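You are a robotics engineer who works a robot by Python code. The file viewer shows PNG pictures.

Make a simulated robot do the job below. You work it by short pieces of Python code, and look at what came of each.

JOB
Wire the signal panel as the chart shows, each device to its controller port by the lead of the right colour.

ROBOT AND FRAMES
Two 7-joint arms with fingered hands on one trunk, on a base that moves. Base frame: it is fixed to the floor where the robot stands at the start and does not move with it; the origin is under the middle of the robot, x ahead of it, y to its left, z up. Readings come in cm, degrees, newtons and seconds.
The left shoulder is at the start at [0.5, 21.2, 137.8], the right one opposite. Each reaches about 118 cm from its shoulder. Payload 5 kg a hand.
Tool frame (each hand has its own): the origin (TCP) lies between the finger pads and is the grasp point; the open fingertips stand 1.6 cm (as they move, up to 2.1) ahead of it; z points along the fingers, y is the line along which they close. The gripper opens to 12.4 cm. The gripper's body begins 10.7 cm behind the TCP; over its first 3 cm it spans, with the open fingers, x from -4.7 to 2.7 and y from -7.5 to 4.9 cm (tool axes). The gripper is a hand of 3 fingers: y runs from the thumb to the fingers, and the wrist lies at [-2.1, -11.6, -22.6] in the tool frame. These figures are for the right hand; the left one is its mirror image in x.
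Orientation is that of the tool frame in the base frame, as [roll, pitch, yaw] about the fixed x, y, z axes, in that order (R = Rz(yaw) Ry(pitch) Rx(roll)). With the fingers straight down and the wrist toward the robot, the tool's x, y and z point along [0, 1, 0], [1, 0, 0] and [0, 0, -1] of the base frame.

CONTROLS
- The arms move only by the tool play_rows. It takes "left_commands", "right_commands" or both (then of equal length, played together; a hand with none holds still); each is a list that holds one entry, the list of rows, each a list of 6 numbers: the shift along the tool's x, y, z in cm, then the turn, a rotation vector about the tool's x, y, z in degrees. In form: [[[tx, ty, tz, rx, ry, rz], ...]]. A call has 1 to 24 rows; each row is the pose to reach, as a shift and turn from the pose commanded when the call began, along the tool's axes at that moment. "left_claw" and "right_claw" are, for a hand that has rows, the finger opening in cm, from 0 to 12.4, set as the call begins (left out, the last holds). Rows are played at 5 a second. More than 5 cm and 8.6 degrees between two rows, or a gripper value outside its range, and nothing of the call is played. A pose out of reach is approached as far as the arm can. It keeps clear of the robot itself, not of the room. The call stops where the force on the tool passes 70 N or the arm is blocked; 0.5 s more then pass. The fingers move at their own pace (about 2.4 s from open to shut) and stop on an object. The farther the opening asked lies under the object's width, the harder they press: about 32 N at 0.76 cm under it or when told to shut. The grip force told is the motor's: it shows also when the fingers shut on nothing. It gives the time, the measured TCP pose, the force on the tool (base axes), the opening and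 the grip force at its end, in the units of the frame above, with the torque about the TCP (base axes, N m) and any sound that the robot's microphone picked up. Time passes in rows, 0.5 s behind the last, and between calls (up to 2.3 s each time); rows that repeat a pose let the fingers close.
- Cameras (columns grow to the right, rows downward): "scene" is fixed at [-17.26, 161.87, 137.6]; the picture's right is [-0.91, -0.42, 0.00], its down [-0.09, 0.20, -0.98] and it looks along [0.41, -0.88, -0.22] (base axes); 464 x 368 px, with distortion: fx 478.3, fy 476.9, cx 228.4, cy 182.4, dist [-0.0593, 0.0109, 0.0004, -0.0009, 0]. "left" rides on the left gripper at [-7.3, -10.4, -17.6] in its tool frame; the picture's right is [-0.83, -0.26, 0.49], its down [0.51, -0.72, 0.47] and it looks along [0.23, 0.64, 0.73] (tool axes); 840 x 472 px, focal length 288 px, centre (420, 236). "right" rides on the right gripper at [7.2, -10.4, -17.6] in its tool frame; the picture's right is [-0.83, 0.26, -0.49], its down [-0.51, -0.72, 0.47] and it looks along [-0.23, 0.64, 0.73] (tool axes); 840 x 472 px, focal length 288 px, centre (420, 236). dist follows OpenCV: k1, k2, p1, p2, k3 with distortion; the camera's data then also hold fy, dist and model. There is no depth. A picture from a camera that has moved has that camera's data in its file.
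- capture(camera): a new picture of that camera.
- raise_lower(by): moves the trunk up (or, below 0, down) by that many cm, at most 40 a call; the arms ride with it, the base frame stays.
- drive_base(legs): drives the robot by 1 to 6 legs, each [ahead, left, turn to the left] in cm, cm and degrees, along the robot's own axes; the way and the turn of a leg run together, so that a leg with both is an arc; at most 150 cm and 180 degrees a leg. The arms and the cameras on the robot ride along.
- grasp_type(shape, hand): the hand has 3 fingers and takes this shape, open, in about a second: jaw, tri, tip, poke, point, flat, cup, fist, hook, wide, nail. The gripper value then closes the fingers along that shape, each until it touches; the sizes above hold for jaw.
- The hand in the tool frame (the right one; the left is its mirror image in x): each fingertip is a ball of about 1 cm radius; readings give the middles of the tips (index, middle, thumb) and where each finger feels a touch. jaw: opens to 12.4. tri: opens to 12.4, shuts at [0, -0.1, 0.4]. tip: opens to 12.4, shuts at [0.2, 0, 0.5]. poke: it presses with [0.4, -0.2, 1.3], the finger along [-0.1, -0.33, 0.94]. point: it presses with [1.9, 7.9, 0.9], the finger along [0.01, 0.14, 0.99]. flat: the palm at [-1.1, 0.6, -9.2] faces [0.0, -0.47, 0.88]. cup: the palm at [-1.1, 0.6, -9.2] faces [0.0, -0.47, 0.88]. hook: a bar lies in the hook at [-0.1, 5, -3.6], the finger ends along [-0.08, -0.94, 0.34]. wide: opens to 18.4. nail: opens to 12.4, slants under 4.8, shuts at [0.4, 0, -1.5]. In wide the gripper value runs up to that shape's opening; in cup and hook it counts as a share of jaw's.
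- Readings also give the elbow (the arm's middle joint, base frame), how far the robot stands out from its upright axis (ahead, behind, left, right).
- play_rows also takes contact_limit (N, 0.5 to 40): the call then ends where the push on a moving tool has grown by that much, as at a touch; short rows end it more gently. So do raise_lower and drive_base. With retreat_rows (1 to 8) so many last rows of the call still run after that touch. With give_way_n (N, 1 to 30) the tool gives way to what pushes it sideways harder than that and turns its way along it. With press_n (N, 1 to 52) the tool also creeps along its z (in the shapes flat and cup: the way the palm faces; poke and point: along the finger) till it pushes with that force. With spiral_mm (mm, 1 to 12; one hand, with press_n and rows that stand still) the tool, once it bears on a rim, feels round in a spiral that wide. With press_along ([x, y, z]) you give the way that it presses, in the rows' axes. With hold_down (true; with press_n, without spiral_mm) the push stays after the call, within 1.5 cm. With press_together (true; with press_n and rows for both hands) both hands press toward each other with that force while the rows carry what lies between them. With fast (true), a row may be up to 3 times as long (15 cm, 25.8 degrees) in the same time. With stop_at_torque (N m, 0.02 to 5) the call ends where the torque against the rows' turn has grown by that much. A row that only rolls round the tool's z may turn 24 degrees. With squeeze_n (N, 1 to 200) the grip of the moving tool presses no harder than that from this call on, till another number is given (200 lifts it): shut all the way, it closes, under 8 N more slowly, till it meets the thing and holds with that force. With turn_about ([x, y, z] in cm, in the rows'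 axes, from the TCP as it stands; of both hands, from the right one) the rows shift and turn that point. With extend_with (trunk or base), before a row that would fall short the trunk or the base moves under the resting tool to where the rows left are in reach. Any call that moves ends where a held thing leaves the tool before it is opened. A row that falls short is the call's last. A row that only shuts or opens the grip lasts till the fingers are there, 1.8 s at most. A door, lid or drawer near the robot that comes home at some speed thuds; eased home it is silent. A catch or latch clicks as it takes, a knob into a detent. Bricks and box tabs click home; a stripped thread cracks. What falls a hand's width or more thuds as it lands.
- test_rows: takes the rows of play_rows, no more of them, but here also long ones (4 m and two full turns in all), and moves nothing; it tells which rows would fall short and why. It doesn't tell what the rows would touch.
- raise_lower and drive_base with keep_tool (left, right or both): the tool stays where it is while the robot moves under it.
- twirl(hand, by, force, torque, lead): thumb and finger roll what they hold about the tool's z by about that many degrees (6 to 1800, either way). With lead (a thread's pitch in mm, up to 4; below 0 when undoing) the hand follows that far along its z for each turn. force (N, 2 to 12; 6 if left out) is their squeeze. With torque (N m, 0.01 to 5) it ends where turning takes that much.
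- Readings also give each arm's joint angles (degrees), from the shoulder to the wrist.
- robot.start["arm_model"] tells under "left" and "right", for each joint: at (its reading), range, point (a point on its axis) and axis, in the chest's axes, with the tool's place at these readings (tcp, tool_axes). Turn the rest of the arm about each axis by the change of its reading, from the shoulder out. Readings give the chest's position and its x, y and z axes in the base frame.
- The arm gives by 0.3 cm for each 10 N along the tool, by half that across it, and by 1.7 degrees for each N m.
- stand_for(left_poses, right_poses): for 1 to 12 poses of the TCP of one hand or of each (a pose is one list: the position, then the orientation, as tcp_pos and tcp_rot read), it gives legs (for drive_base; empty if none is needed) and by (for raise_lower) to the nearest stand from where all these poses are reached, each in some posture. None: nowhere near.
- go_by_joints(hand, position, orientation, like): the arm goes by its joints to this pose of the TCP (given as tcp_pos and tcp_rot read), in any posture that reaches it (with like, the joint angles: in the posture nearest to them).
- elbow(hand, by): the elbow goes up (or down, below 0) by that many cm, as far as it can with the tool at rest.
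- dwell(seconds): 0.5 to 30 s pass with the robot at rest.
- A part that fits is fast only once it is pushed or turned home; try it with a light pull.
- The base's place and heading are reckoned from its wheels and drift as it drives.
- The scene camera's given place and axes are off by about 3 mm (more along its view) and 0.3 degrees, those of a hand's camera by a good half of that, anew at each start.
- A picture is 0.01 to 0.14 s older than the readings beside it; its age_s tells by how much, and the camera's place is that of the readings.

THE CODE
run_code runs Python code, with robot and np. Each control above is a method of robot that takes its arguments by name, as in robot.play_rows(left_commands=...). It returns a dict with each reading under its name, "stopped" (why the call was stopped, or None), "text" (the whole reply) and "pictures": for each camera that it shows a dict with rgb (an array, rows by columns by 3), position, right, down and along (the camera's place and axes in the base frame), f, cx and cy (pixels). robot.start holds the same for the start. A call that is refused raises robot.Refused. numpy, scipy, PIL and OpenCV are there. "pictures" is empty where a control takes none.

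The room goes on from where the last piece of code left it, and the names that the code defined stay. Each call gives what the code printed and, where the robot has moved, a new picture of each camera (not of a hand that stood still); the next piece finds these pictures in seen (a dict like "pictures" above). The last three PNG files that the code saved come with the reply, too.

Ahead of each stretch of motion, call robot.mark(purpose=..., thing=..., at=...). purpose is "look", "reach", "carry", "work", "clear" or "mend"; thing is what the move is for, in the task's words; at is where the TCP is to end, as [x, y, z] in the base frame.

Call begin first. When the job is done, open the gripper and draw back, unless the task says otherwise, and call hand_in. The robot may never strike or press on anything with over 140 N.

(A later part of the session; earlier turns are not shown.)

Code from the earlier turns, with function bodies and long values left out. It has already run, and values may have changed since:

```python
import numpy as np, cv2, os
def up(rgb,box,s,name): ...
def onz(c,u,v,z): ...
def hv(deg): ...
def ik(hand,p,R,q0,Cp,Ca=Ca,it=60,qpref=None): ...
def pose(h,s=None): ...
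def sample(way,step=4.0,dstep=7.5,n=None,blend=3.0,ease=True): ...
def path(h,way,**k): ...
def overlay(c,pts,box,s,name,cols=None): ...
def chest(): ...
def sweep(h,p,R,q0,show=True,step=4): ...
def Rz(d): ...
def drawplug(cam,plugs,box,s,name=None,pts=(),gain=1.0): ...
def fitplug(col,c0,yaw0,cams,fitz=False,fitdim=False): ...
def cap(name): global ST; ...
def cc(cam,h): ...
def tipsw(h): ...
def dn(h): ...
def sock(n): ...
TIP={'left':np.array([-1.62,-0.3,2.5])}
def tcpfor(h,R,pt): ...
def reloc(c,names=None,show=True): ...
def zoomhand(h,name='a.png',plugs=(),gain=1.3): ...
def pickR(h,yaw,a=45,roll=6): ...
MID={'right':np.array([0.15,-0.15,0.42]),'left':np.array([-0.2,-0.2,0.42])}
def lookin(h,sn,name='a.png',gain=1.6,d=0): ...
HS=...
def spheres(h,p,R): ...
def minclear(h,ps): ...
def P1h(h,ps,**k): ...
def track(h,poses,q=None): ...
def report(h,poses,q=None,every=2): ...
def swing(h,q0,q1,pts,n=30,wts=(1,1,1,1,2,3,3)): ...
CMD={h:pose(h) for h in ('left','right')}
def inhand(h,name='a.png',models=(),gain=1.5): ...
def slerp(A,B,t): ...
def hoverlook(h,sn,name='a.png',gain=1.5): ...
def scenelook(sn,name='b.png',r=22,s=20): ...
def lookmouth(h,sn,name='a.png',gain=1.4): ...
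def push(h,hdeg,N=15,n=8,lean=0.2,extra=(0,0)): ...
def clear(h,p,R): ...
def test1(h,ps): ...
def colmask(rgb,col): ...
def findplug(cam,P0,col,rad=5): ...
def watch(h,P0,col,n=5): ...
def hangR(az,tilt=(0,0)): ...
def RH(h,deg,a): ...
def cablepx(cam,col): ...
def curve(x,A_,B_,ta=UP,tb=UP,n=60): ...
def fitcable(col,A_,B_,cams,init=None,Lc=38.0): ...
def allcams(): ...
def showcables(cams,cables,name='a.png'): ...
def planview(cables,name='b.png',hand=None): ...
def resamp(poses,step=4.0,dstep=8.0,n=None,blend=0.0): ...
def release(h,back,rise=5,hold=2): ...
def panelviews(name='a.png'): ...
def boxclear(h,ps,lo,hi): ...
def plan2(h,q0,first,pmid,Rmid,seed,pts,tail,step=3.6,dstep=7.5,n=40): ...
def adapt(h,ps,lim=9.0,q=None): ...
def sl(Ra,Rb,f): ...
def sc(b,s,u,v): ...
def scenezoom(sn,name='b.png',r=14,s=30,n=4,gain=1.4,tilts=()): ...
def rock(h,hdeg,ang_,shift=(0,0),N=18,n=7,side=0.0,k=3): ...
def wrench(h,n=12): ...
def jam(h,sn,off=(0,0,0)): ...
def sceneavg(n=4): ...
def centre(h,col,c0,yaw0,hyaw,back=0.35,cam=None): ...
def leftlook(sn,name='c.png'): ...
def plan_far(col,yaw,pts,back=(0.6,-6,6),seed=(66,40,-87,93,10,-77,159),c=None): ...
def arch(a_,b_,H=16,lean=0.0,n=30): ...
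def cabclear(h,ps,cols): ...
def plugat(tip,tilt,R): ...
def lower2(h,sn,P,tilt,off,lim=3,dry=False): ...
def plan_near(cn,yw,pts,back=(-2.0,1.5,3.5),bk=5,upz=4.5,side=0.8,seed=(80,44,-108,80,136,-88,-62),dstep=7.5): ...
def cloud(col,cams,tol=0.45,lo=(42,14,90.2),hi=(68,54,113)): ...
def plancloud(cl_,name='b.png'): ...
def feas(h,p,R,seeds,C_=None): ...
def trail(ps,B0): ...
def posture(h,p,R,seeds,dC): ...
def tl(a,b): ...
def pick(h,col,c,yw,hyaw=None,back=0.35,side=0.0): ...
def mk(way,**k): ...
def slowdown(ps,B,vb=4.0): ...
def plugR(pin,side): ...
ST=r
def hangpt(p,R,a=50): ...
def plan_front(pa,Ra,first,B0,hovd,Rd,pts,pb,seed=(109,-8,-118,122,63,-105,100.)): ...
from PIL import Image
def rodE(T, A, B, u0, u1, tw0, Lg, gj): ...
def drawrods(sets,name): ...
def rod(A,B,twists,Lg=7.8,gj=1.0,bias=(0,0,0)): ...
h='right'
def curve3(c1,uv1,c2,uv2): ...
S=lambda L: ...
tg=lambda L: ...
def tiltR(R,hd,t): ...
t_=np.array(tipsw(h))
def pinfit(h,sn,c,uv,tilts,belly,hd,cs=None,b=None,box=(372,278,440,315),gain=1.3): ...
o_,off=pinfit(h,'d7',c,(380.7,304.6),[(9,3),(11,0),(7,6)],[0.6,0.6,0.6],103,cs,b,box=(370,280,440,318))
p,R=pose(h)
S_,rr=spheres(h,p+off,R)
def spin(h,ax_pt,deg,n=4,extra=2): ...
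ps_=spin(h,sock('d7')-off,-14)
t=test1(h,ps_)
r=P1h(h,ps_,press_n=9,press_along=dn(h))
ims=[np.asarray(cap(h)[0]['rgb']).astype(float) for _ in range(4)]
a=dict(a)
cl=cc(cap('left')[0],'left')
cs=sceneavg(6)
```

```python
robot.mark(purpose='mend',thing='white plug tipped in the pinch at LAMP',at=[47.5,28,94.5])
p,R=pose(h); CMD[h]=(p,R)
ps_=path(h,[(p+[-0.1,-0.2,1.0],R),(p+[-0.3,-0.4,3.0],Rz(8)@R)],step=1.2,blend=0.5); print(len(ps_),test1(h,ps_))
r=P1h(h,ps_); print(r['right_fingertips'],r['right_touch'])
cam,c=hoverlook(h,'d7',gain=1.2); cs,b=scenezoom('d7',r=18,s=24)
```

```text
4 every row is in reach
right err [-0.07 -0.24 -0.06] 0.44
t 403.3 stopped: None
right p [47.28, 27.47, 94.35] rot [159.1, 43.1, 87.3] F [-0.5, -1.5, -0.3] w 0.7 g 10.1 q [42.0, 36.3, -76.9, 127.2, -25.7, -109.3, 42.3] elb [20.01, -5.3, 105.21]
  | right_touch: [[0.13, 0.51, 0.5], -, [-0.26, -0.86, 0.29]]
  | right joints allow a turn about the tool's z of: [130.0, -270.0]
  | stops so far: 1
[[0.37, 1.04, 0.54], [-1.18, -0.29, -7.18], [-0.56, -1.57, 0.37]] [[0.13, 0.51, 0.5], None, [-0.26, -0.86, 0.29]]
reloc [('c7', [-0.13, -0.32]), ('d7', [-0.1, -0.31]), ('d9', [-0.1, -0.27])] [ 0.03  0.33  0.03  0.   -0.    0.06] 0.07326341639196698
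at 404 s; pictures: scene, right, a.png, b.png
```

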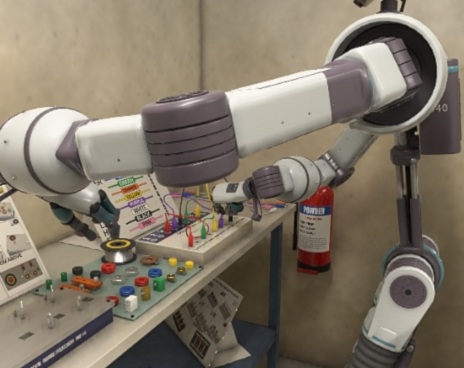

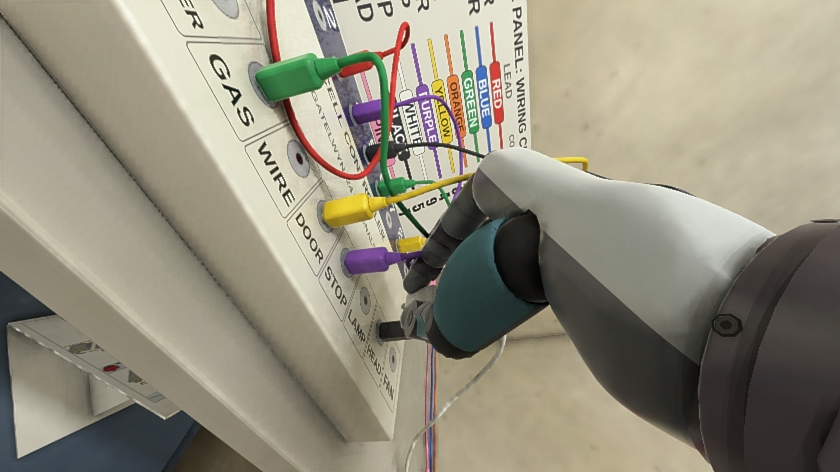

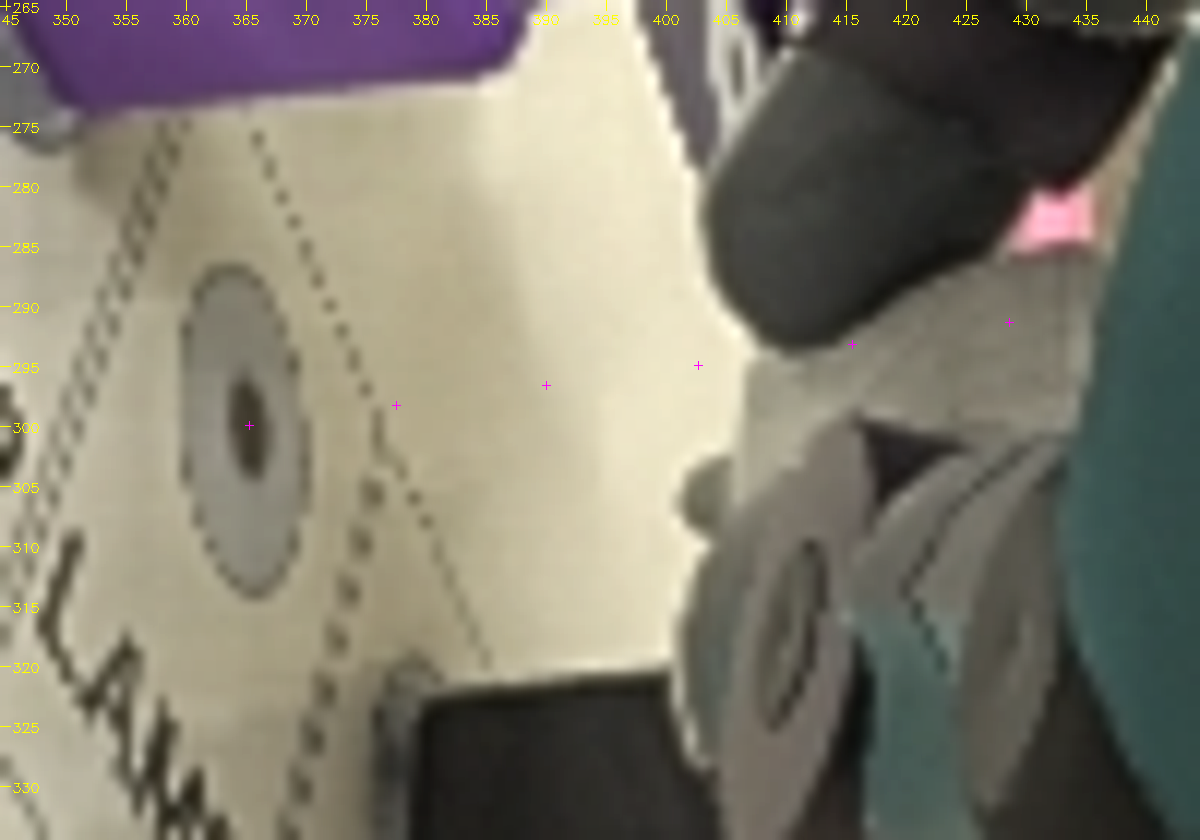

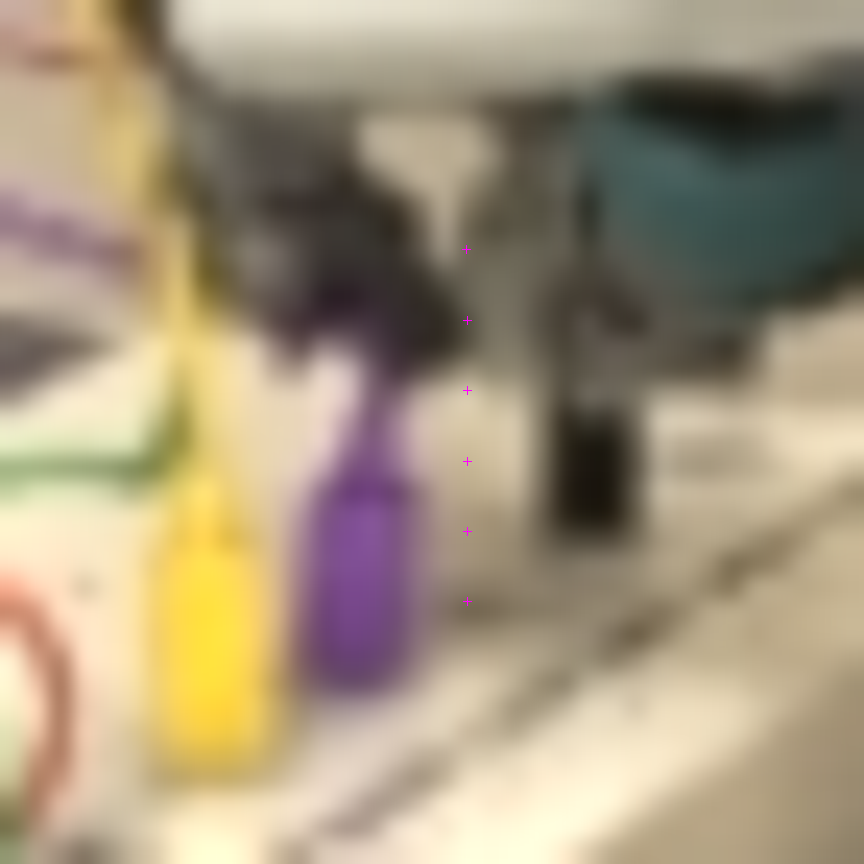

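```python
cr=cc(cap(h)[0],h); cs=sceneavg()
print('near plug',onz(cs,*sc((150,170),7,850,272),86.83))
up(cs['rgb'],(220,170,310,230),11,'b.png')
p,R=CMD[h]; Rl=pickR(h,0,45,2.5); lay=np.array([68,3,89.8]); p1=p+[-6.0,-0.5,1.5]
C,A=chest(); q1=track(h,sample([(p,R),(p1,R)]))[-1]['q']; qf,ok=ik(h,lay,Rl,(42,45,-42,100,0,-85,125),C,A); print(q1,qf,ok)
sw=swing(h,q1,qf,[p1,np.array([40.5,19,98.]),np.array([46,10,98.]),np.array([58,4,95.]),lay],n=40)
ps=adapt(h,sample([(p,R)]+sw,step=3.5,dstep=7,blend=1.5),10); tr=report(h,ps); print(len(ps),test1(h,ps[:24]))
for c_ in ('black','yellow'): print(c_,cabclear(h,ps,[c_]))
print(boxclear(h,ps,(46.5,22.5,90),(49,52,94)))
```

```text
near plug [44.17 -6.32 86.83]
[  39.38   37.28  -79.47  134.14  -30.62 -115.     41.03] [ 30.16  42.57 -39.88 101.39  -6.32 -84.94 144.37] True
0 ok [46. 28. 95.] [  41.   36.  -78.  129.  -27. -111.   42.] dq 2 E [ 20.  -5. 105.] W [ 27.  38. 109.]
2 ok [41. 25. 97.] [  38.   41.  -77.  137.  -29. -114.   47.] dq 5 E [ 17.  -8. 106.] W [ 23.  35. 111.]
4 ok [41. 19. 98.] [  34.   49.  -70.  140.  -27. -110.   60.] dq 7 E [ 13. -14. 109.] W [ 23.  29. 112.]
6 ok [44. 14. 98.] [  30.   55.  -63.  139.  -24. -106.   74.] dq 7 E [ 10. -17. 111.] W [ 25.  25. 112.]
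8 ok [47. 10. 98.] [  28.   57.  -57.  134.  -21. -102.   87.] dq 6 E [  8. -18. 112.] W [ 29.  21. 111.]
10 ok [52.  7. 97.] [ 27.  56. -51. 129. -18. -98.  99.] dq 6 E [  8. -18. 112.] W [ 33.  19. 110.]
12 ok [56.  5. 95.] [ 26.  54. -46. 122. -16. -95. 110.] dq 5 E [  9. -16. 110.] W [ 38.  17. 109.]
14 ok [60.  4. 94.] [ 25.  50. -42. 116. -13. -91. 120.] dq 5 E [  9. -15. 108.] W [ 42.  16. 108.]
16 ok [63.  3. 92.] [ 25.  45. -38. 110. -12. -88. 129.] dq 4 E [ 10. -12. 105.] W [ 46.  15. 106.]
18 ok [67.  3. 90.] [ 26.  40. -34. 103. -10. -85. 137.] dq 4 E [ 12.  -9. 103.] W [ 50.  14. 105.]
19 ok [68.  3. 90.] [ 26.  39. -33. 101. -10. -84. 139.] dq 2 E [ 12.  -8. 103.] W [ 51.  14. 105.]
{'chart': (9.2, 0, 19), 'wall': (23.3, 6, 19), 'panel': (2.7, 0, 0), 'table': (2.2, 6, 19)}
20 every row is in reach
black [3.0, 3.6, 2.3, 2.4, 3.8, 5.7, 7.6, 9.4, 10.1, 7.9, 5.6, 3.8, 3.4, 4.1, 5.6, 6.0, 5.4, 5.1, 5.3, 5.5]
yellow [-0.0, 2.7, 5.4, 7.7, 10.1, 12.2, 13.7, 13.9, 12.2, 10.8, 9.6, 8.8, 8.3, 7.7, 7.4, 7.5, 7.9, 8.7, 8.8, 8.3]
[-0.3, 1.3, 2.9, 3.7, 5.1, 7.0, 8.6, 9.5, 10.1, 10.4, 10.9, 11.6, 11.8, 11.6, 10.7, 9.9, 9.2, 8.8, 8.4, 8.3]
at 404 s; pictures: scene, b.png
```

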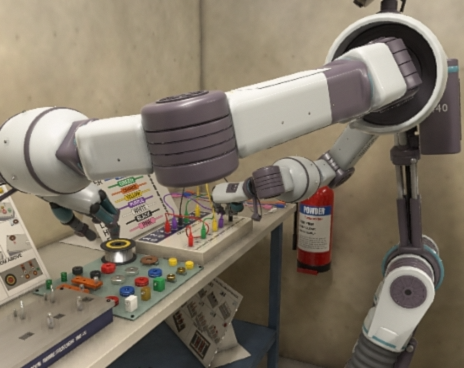

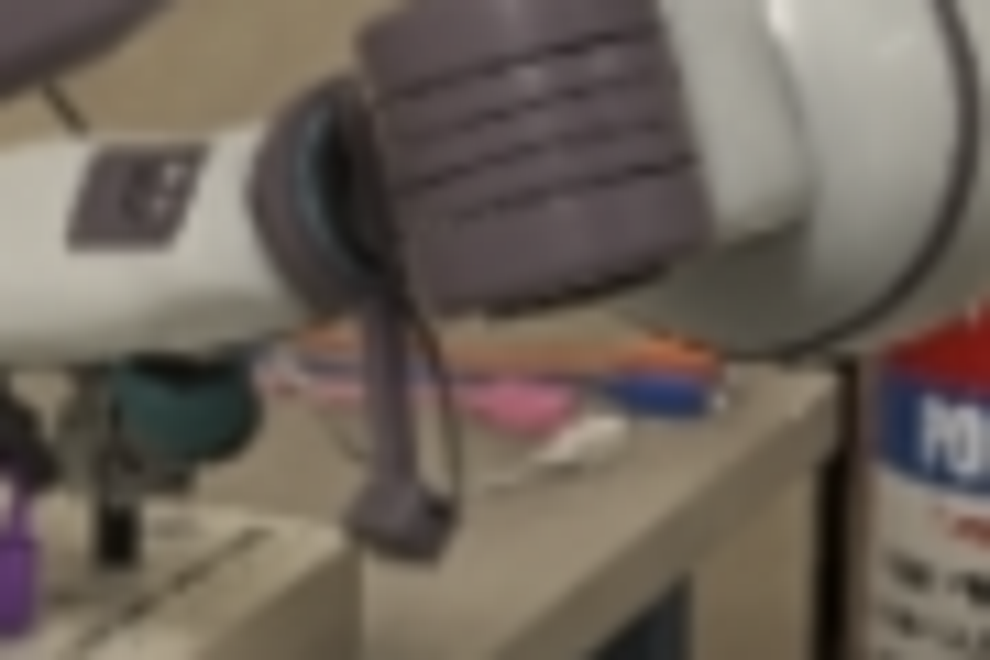

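```python
lay=np.array([71,2.5,90.0]); qf,ok=ik(h,lay,Rl,(42,45,-42,100,0,-85,125),C,A)
sw=swing(h,q1,qf,[p1,np.array([41,19,98.]),np.array([47,10,98.]),np.array([59,4,95.]),lay],n=40)
ps=adapt(h,sample([(p,R)]+sw,step=3.5,dstep=7,blend=1.5),10); t=test1(h,ps); print(len(ps),t,minclear(h,ps),min(cabclear(h,ps[3:],['black']))); assert 'every row' in t
robot.mark(purpose='mend',thing='white plug: lay it on the table to grip it anew',at=[71,2.5,87.5])
r=P1h(h,ps,squeeze_n=9); print(r['right_fingertips'],r['right_touch'])
inhand(h,'a.png',gain=1.2); cs=sceneavg(); up(cs['rgb'],(160,160,310,230),7,'b.png')
```

```text
20 every row is in reach {'chart': (8.5, 1, 19), 'wall': (20.3, 6, 19), 'panel': (2.7, 0, 0), 'table': (2.4, 6, 19)} 2.3
right err [-0.04 -0.06 -0.56] 0.44
t 409.2 stopped: None
right p [70.95, 2.44, 89.44] rot [-176.5, -44.6, -2.2] F [-0.2, -0.2, 0.8] w 0.0 g 4.4 q [21.7, 21.7, -13.1, 96.4, -20.8, -77.0, 119.7] elb [11.12, 3.55, 95.47]
  | right_touch: [[0.2, 0.39, 0.61], -, [-0.16, -1.05, 0.47]]
  | right joints allow a turn about the tool's z of: [210.0, -360.0]
  | stops so far: 1
[[0.31, 0.73, 0.68], [-1.14, -0.45, -6.66], [-0.35, -1.84, 0.45]] [[0.2, 0.39, 0.61], None, [-0.16, -1.05, 0.47]]
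at 410 s; pictures: scene, right, a.png, b.png
```

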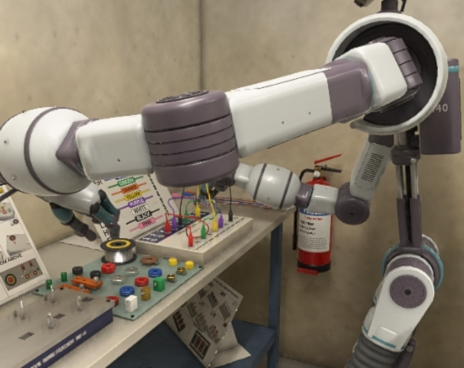

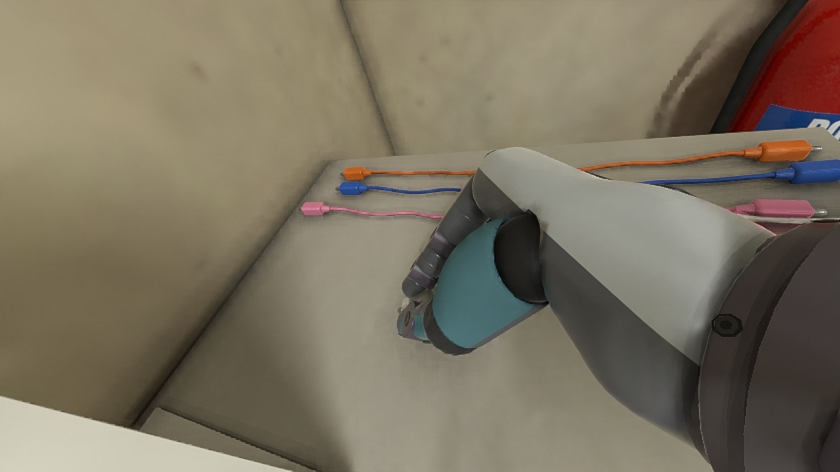

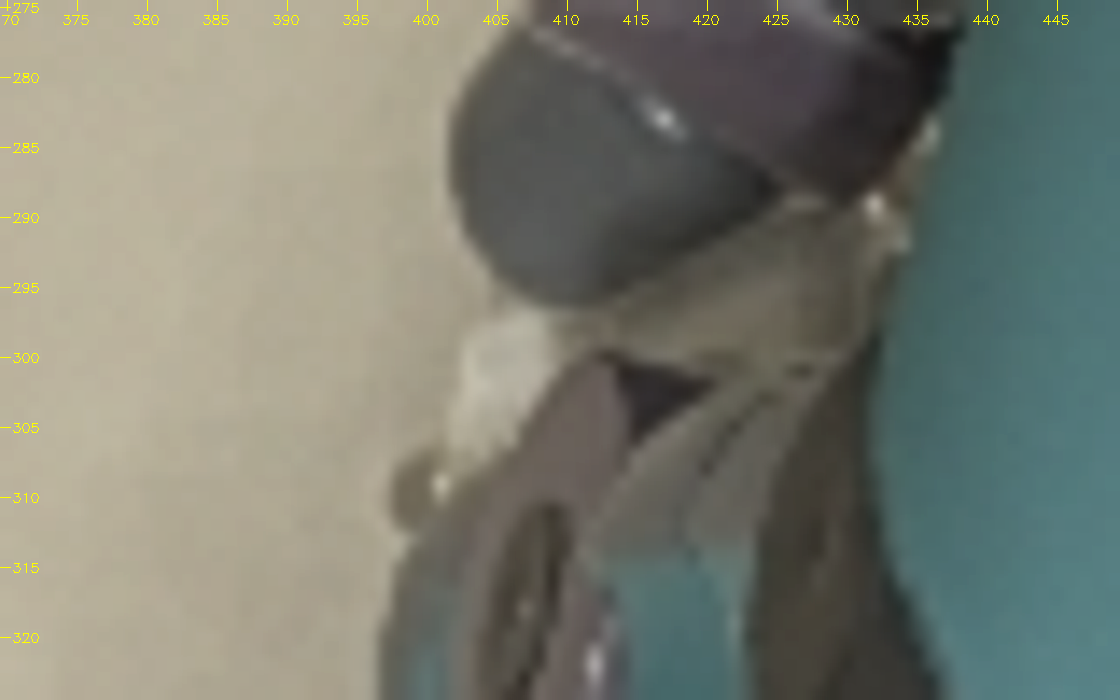

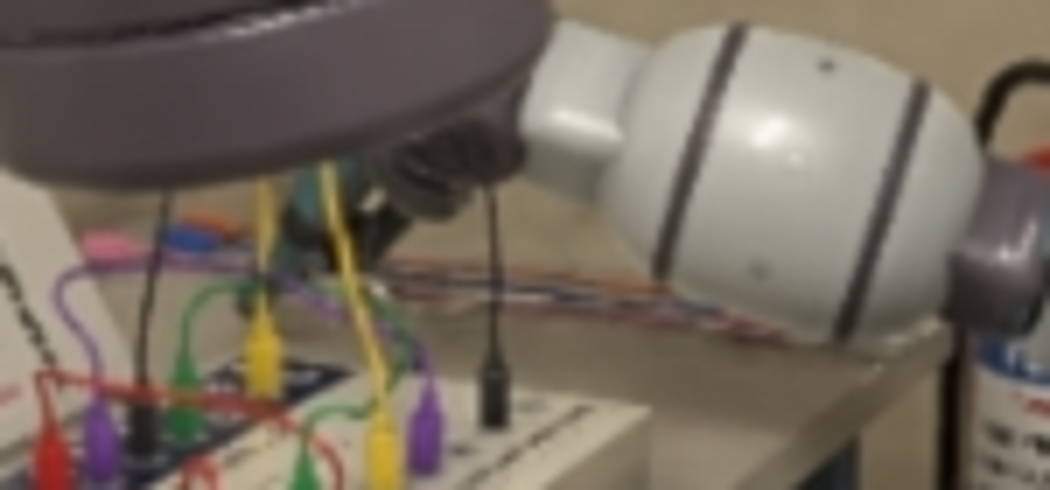

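```python
p,R=pose(h); R=Rl; CMD[h]=pose(h)
ps=[(np.array([p[0]-0.1*i,p[1],z]),R) for i,z in enumerate((88.9,88.5,88.2,87.95,87.75))]
tr=track(h,ps); print(tr[-1]['E'],tr[-1]['W'])
r=P1h(h,ps,contact_limit=3); inhand(h,'b.png',gain=1.2); print(np.array(tipsw(h))[[0,2]])
p,R=CMD[h]; r=P1h(h,[(p,R)]*3,rc=2.4); print(np.array(tipsw(h))[[0,2]])
cz=zoomhand(h,'a.png',gain=1.2)
```

```text
[10.44  3.94 95.31] [ 53.09  13.37 102.67]
right err [ 0.04 -0.03  0.17] 0.27
t 413.4 stopped: None
right p [70.59, 2.41, 87.92] rot [-176.2, -45.1, -2.8] F [0.9, -0.1, 1.0] w 0.0 g 4.2 q [20.5, 21.1, -12.9, 95.6, -22.0, -75.6, 121.2] elb [10.49, 3.94, 95.13]
  | right_touch: [[0.22, 0.22, 0.56], -, [-0.23, -1.17, 0.49]]
  | right joints allow a turn about the tool's z of: [210.0, -360.0]
  | stops so far: 1
[[71.29  1.69 87.63]
 [70.67  4.27 87.44]]
right err [ 0.04 -0.05  0.12] 0.32
t 414.8 stopped: None
right p [70.59, 2.39, 87.87] rot [-176.2, -45.1, -2.9] F [0.4, 0.8, -0.2] w 2.26 g 0.1 q [20.5, 21.1, -12.9, 95.6, -22.0, -75.6, 121.2] elb [10.49, 3.94, 95.13]
  | left_mean force: [0.0, -0.07, 0.12]
  | right_mean force: [0.16, -0.04, 0.57]
  | right joints allow a turn about the tool's z of: [210.0, -360.0]
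  | stops so far: 1
[[71.08  0.17 87.63]
 [70.81  4.67 87.72]]
at 415 s; pictures: scene, right, b.png, a.png
```

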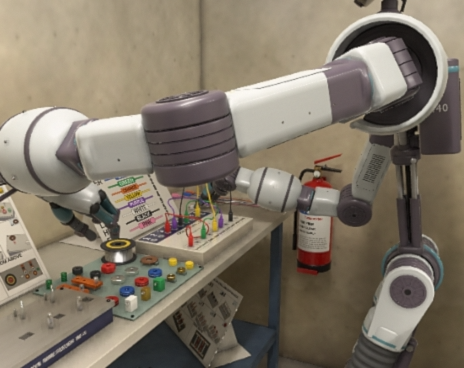

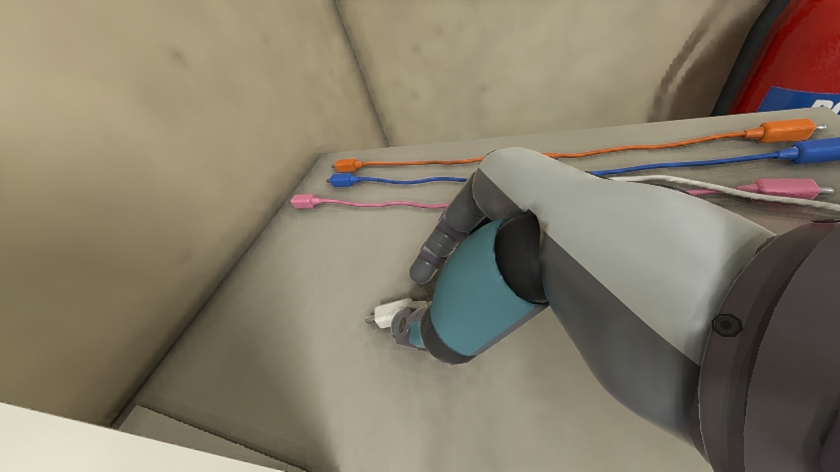

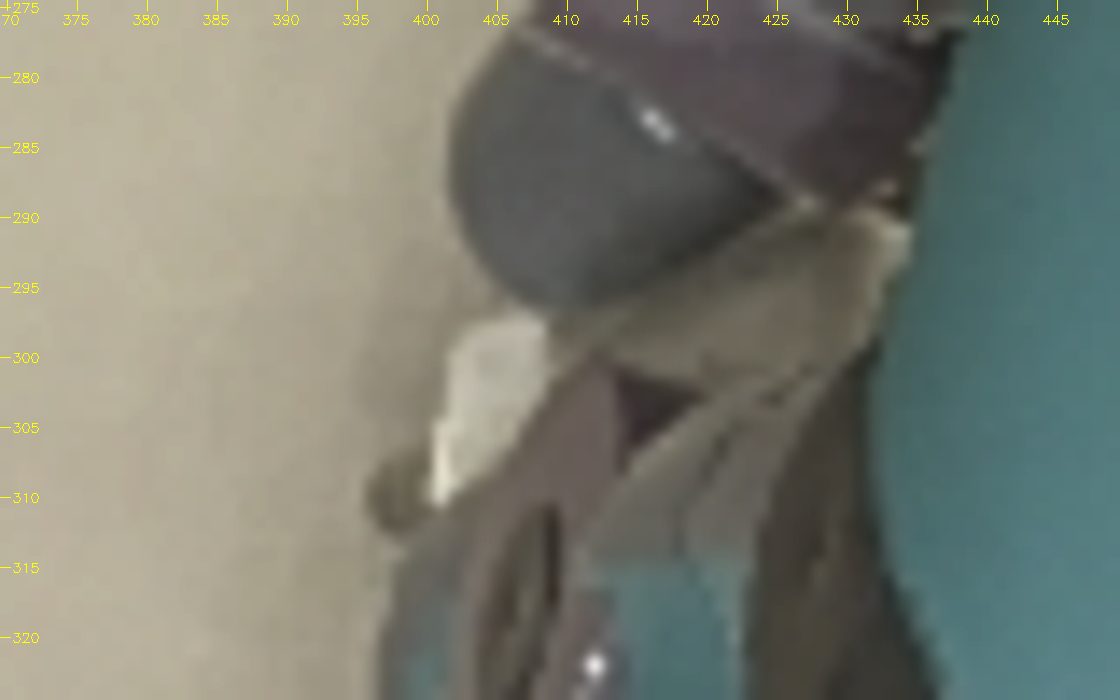

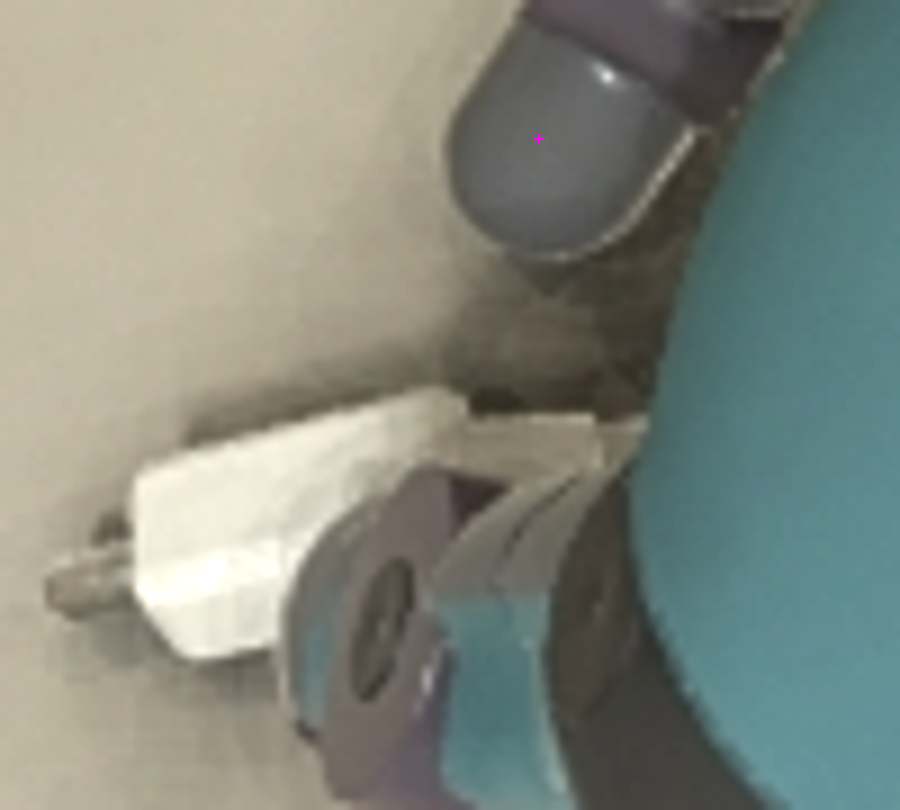

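```python
cam=cc(cap(h)[0],h)
Pp=onz(cam,365.0,321.3,86.75); Pt=onz(cam,426.5,304.5,86.75); print(Pp,Pt,np.linalg.norm(Pp-Pt))
yw=np.degrees(np.arctan2(*(Pp-Pt)[[1,0]])); cw=(Pp+Pt)/2-0.05*hv(yw); print(cw,yw)
c2,y2,_=fitplug('white',cw,yw,[cam]); print(c2,y2)
A_=drawplug(cam,[(cw,Rz(yw))],(355,285,440,335),12,None,gain=1.05); B_=drawplug(cam,[(c2,Rz(y2))],(355,285,440,335),12,None,gain=1.05); Image.fromarray(np.vstack([A_,B_])).save('a.png')
```

```text
[74.61  4.6  86.75] [70.09  2.65 86.75] 4.9276937055139545
[72.31  3.61 86.75] 23.383980036087983
[72.66  3.64 86.75] 23.513926472734333
at 415 s; pictures: a.png
```

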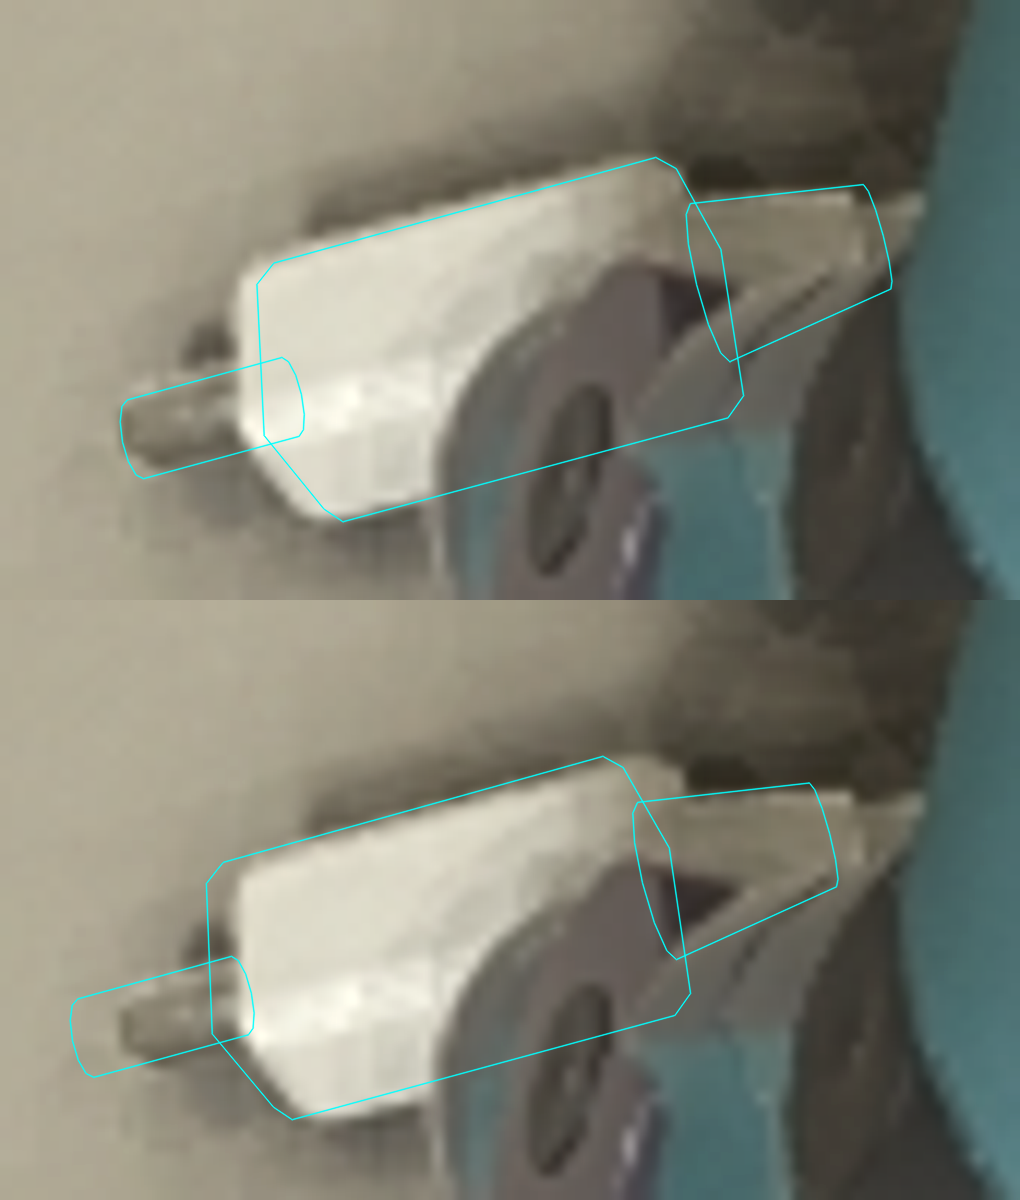

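```python
cw=np.array([72.4,3.63,86.75]); yw=23.0
def pickpose(c,yaw,back=0.35,roll=2.5,side=0.0,a=45):
    R=pickR(h,yaw,a,roll); return np.array([c[0],c[1],87.3])-back*hv(yaw)+side*hv(yaw+90)-R@MID[h],R
g,Rg=pickpose(cw,yw,roll=1.5)
robot.mark(purpose='reach',thing='far plug of the white lead',at=[float(x) for x in g])
ps=path(h,[(g+[0,0,0.5],Rg)],step=1.0,dstep=7); t=test1(h,ps); print(len(ps),t); print(track(h,ps)[-1]['E'])
r=P1h(h,ps,quiet=True); assert not r['stopped']
r=P1h(h,[(g+[0,0,z],Rg) for z in (0.2,0,-0.15,-0.3,-0.45)],contact_limit=2.5,rc=1.9); CMD[h]=(pose(h)[0],Rg); t_=np.array(tipsw(h)); print(t_[[0,2]],(t_[0]+t_[2])/2-cw+0.35*hv(yw),r['right_touch'])
cz=zoomhand(h,'a.png',[(cw,Rz(yw))],gain=1.1)
```

```text
5 every row is in reach
[ 8.44 -3.56 98.4 ]
right err [-0.01 -0.28  0.63] 0.43
t 417.7 stopped: stopped in row 5 (right hand): the force on the tool changed by as much as was asked; the commanded pose now lies on the row's line, as far along as the tool got
right p [71.76, 2.91, 87.67] rot [-177.7, -44.8, 21.0] F [1.0, 0.4, -0.4] w 2.09 g 0.1 q [19.0, 31.0, -14.7, 95.9, -3.8, -58.1, 107.2] elb [8.33, -3.57, 97.92]
  | right joints allow a turn about the tool's z of: [140.0, -340.0]
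  | stops so far: 1
  | stopped in row 5 (right hand): the force on the tool changed by as much as was asked; the commanded pose now lies on the row's line, as far along as the tool got
Traceback (most recent call last):
  File "code265", line 8, in <module>
    r=P1h(h,[(g+[0,0,z],Rg) for z in (0.2,0,-0.15,-0.3,-0.45)],contact_limit=2.5,rc=1.9); CMD[h]=(pose(h)[0],Rg); t_=np.array(tipsw(h)); print(t_[[0,2]],(t_[0]+t_[2])/2-cw+0.35*hv(yw),r['right_touch'])
                                                                                                                                                                                        ~^^^^^^^^^^^^^^^
KeyError: 'right_touch'
at 418 s; pictures: scene, right
```

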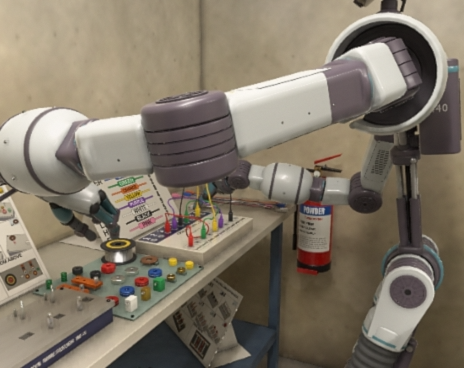

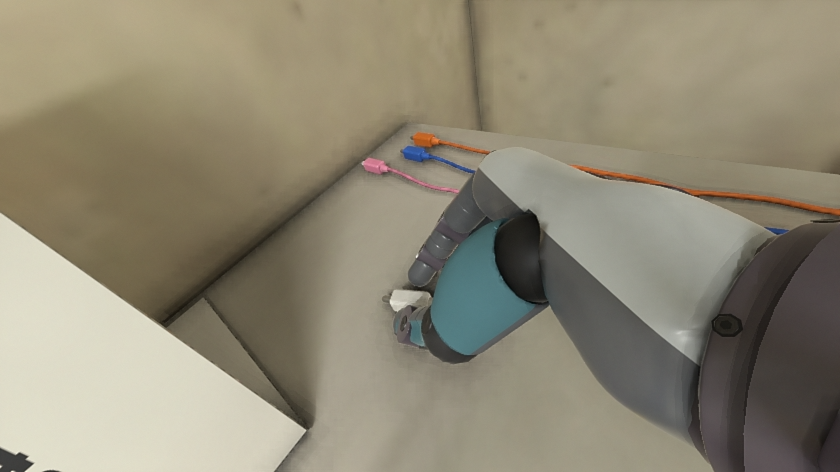

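```python
t_=np.array(tipsw(h)); print(t_[[0,2]],(t_[0]+t_[2])/2-cw+0.35*hv(yw),ST['right_fingertips'])
cz=zoomhand(h,'a.png',[(cw,Rz(yw))],gain=1.1)
```

```text
[[72.92  1.31 87.37]
 [71.16  4.86 87.49]] [-0.04 -0.41  0.68] [[0.15, 1.93, 0.49], [-1.35, -0.35, -5.61], [-0.03, -2.02, 0.31]]
at 418 s; pictures: a.png
```

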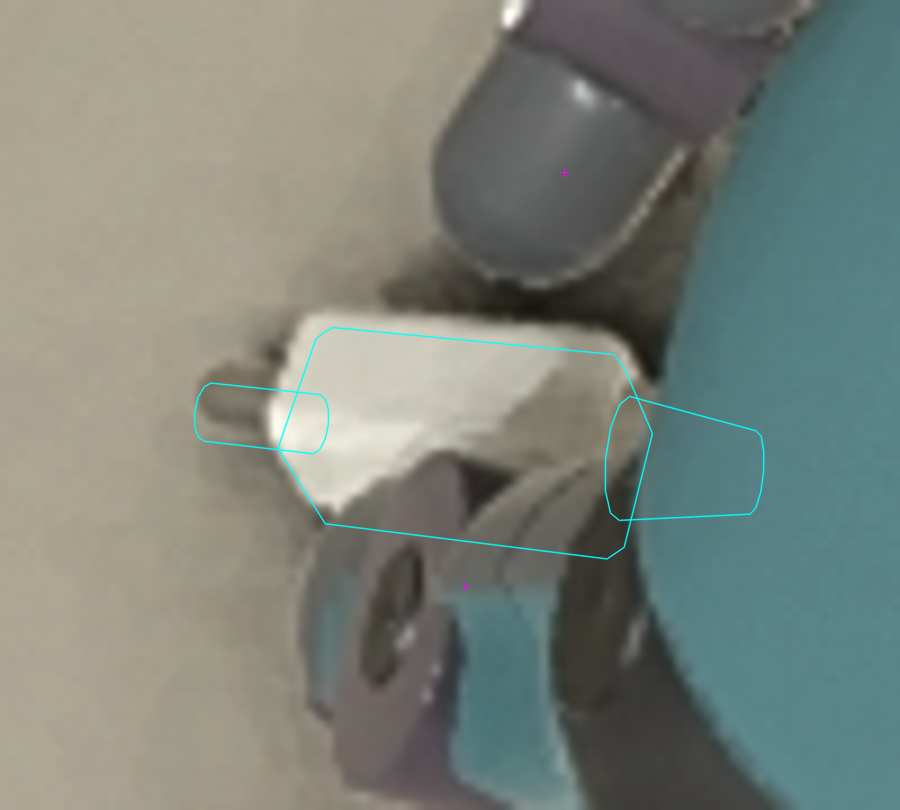

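```python
p,R=CMD[h]
r=P1h(h,[(p+0.1*hv(yw+90),R)]*6,rc=1.65,press_n=3.5,press_along=dn(h)); print(r['right_fingertips'],r.get('right_touch'),np.array(tipsw(h))[[0,2]])
CMD[h]=(pose(h)[0],R)
cz=zoomhand(h,'a.png',[(cw,Rz(yw))],gain=1.1)
```

```text
right err [-0.08  0.07 -0.2 ] 0.49
t 419.5 stopped: None
right p [71.64, 3.07, 87.47] rot [-177.7, -45.0, 20.9] F [-0.7, -0.7, 4.0] w 1.66 g 1.5 q [18.9, 30.8, -14.7, 95.6, -4.0, -57.8, 107.3] elb [8.77, -3.23, 98.17]
  | left_mean force: [0.12, -0.18, 0.03]
  | right_mean force: [-0.38, -0.13, 2.65]
  | right_touch: [[0.1, 0.9, 0.69], -, [-0.47, -1.67, 1.26]]
  | right joints allow a turn about the tool's z of: [140.0, -340.0]
  | stops so far: 1
[[0.28, 1.51, 0.47], [-1.22, -0.46, -6.26], [0.22, -1.71, 0.25]] [[0.1, 0.9, 0.69], None, [-0.47, -1.67, 1.26]] [[72.71  1.88 87.29]
 [71.29  4.78 87.5 ]]
at 419 s; pictures: scene, right, a.png
```

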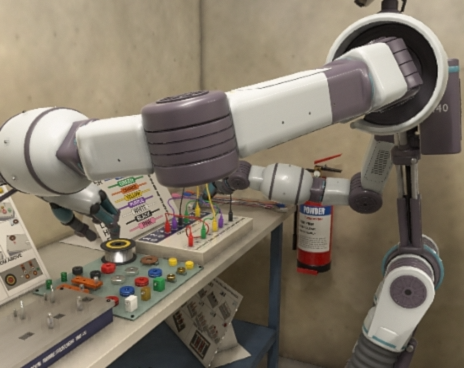

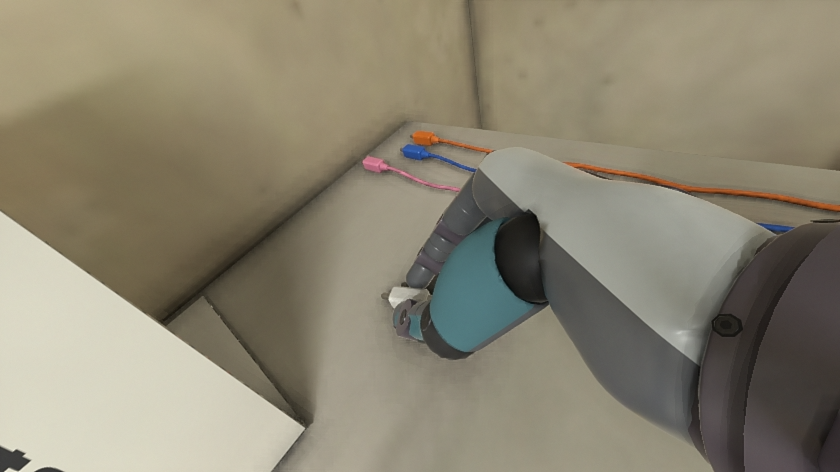

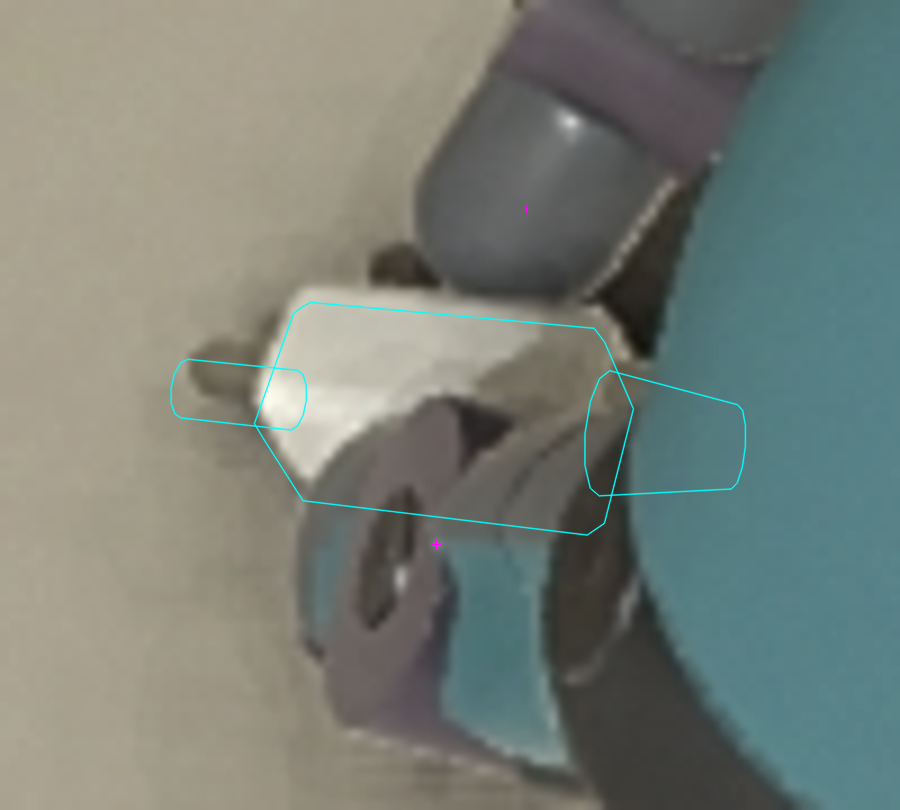

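```python
p,R=CMD[h]
r=P1h(h,[(p,R)]*5,rc=0,squeeze_n=9,press_n=4,press_along=dn(h)); print(r['right_fingertips'],r.get('right_touch'),np.array(tipsw(h))[[0,2]])
CMD[h]=(pose(h)[0],R)
cz=zoomhand(h,'a.png',[(cw,Rz(yw))],gain=1.1)
```

```text
right err [0.   0.05 0.03] 0.49
t 420.8 stopped: None
right p [71.64, 3.12, 87.5] rot [-177.7, -45.0, 20.9] F [-0.7, -0.3, 4.4] w 1.15 g 9.5 q [18.8, 30.8, -14.7, 95.8, -4.0, -57.9, 107.3] elb [8.26, -3.0, 98.01]
  | left_mean force: [0.06, 0.0, -0.28]
  | right_mean force: [-0.88, 0.51, 4.21]
  | right_touch: [[0.33, 0.54, 0.51], -, [-0.12, -1.2, 0.75]]
  | right joints allow a turn about the tool's z of: [140.0, -340.0]
  | stops so far: 1
[[0.27, 1.29, 0.56], [-1.34, -0.28, -6.96], [0.18, -1.61, 0.22]] [[0.33, 0.54, 0.51], None, [-0.12, -1.2, 0.75]] [[72.67  2.16 87.26]
 [71.28  4.72 87.52]]
at 421 s; pictures: scene, right, a.png
```

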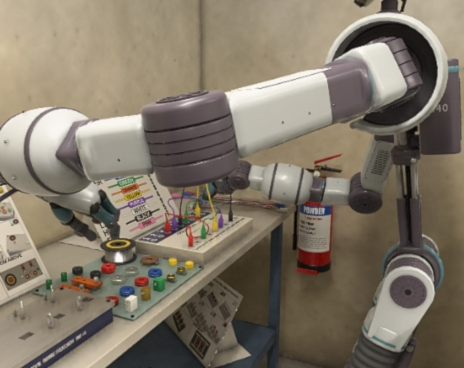

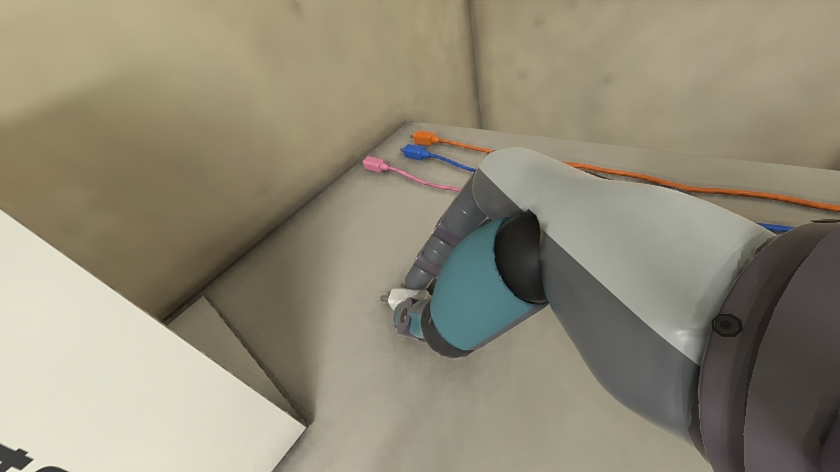

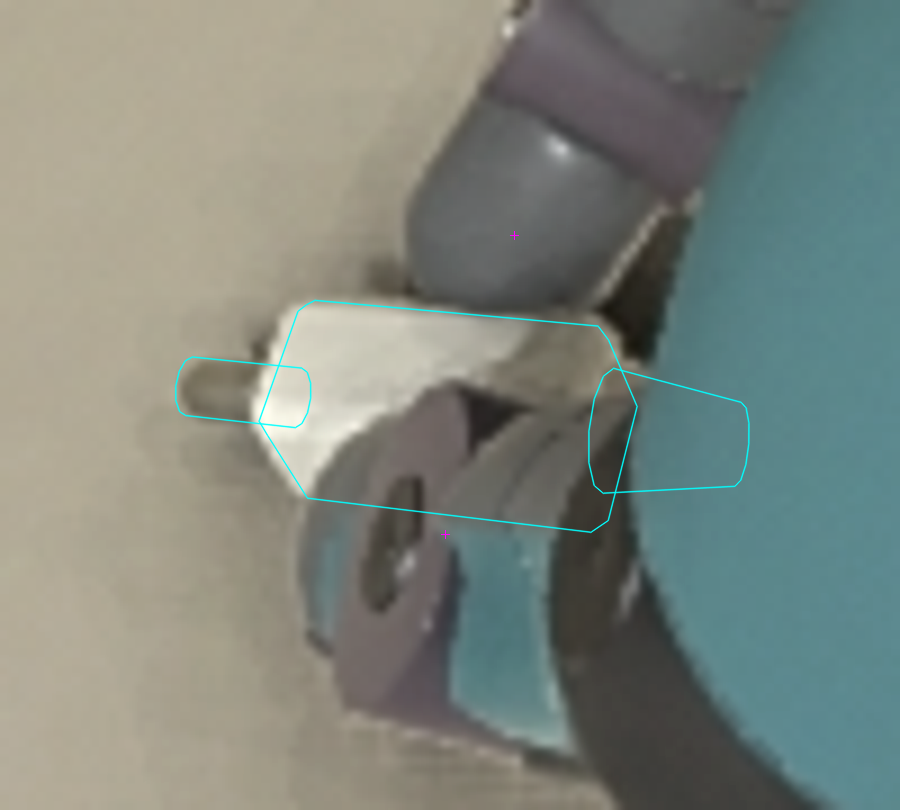

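```python
for hd in (96,104):
    R_=tiltR(RH(h,hd,45),hd,10); print(hd); sweep(h,tcpfor(h,R_,sock('d7')),R_,(76,35,-116,128,-5,-110,72))
```

```text
96
no ik
104
[ 106.   10. -146.  125.   32. -100.  109.] [ 44.  14. 142.]
[  97.   20. -136.  125.   23. -107.   96.] [ 42.   6. 136.]
[  87.   28. -124.  125.   13. -111.   83.] [ 39.   1. 129.]
[  76.   33. -112.  125.    3. -112.   70.] [ 35.  -3. 122.]
[  63.   36.  -98.  125.   -6. -112.   58.] [ 30.  -5. 115.]
[  51.   36.  -85.  125.  -15. -110.   46.] [ 25.  -5. 109.]
[  38.   34.  -71.  125.  -24. -106.   35.] [ 19.  -3. 103.]
[  26.   29.  -57.  125.  -32. -100.   24.] [12.  0. 98.]
[ 15.  21. -45. 125. -39. -92.  13.] [ 5.  6. 93.]
[  6.  10. -34. 125. -45. -83.   2.] [-2. 14. 91.]
[ -2.  -2. -25. 125. -49. -71.  -9.] [-7. 24. 90.]
[ -7. -16. -16. 125. -51. -59. -21.] [-11.  35.  93.]
at 421 s; pictures: none, as the robot has not moved
```

```python
Rd=tiltR(RH(h,101,45),101,7); TIP[h]=np.array([1.8,-0.6,2.55]); hovd=tcpfor(h,Rd,sock('d7')+[0,-0.3,1.8])
robot.mark(purpose='carry',thing='white lead plug to LAMP socket',at=[float(x) for x in hovd-[0,0,2.8]])
p,R=CMD[h]
r=P1h(h,[(p,R)]*3+[(p+[0,0,0.8],R),(p+[0,0,2.5],R),(p+[-0.5,0,5],R)],rc=0,squeeze_n=20); print(r['right_fingertips'],r.get('right_touch'))
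inhand(h,'a.png',gain=1.1)
```

```text
right err [ 0.06  0.   -0.3 ] 0.4
t 422.5 stopped: None
right p [71.2, 3.12, 92.2] rot [-177.7, -44.9, 21.0] F [-0.2, 0.4, 0.2] w 1.1 g 9.0 q [19.7, 32.7, -13.9, 100.9, -1.2, -63.3, 105.9] elb [8.84, -4.66, 99.25]
  | right_touch: [[0.17, 0.61, 0.48], -, [0.13, -0.8, 0.42]]
  | right joints allow a turn about the tool's z of: [120.0, -350.0]
  | stops so far: 1
[[0.27, 1.29, 0.56], [-1.3, -0.25, -7.14], [-0.01, -1.66, 0.28]] [[0.17, 0.61, 0.48], None, [0.13, -0.8, 0.42]]
at 423 s; pictures: scene, right, a.png
```

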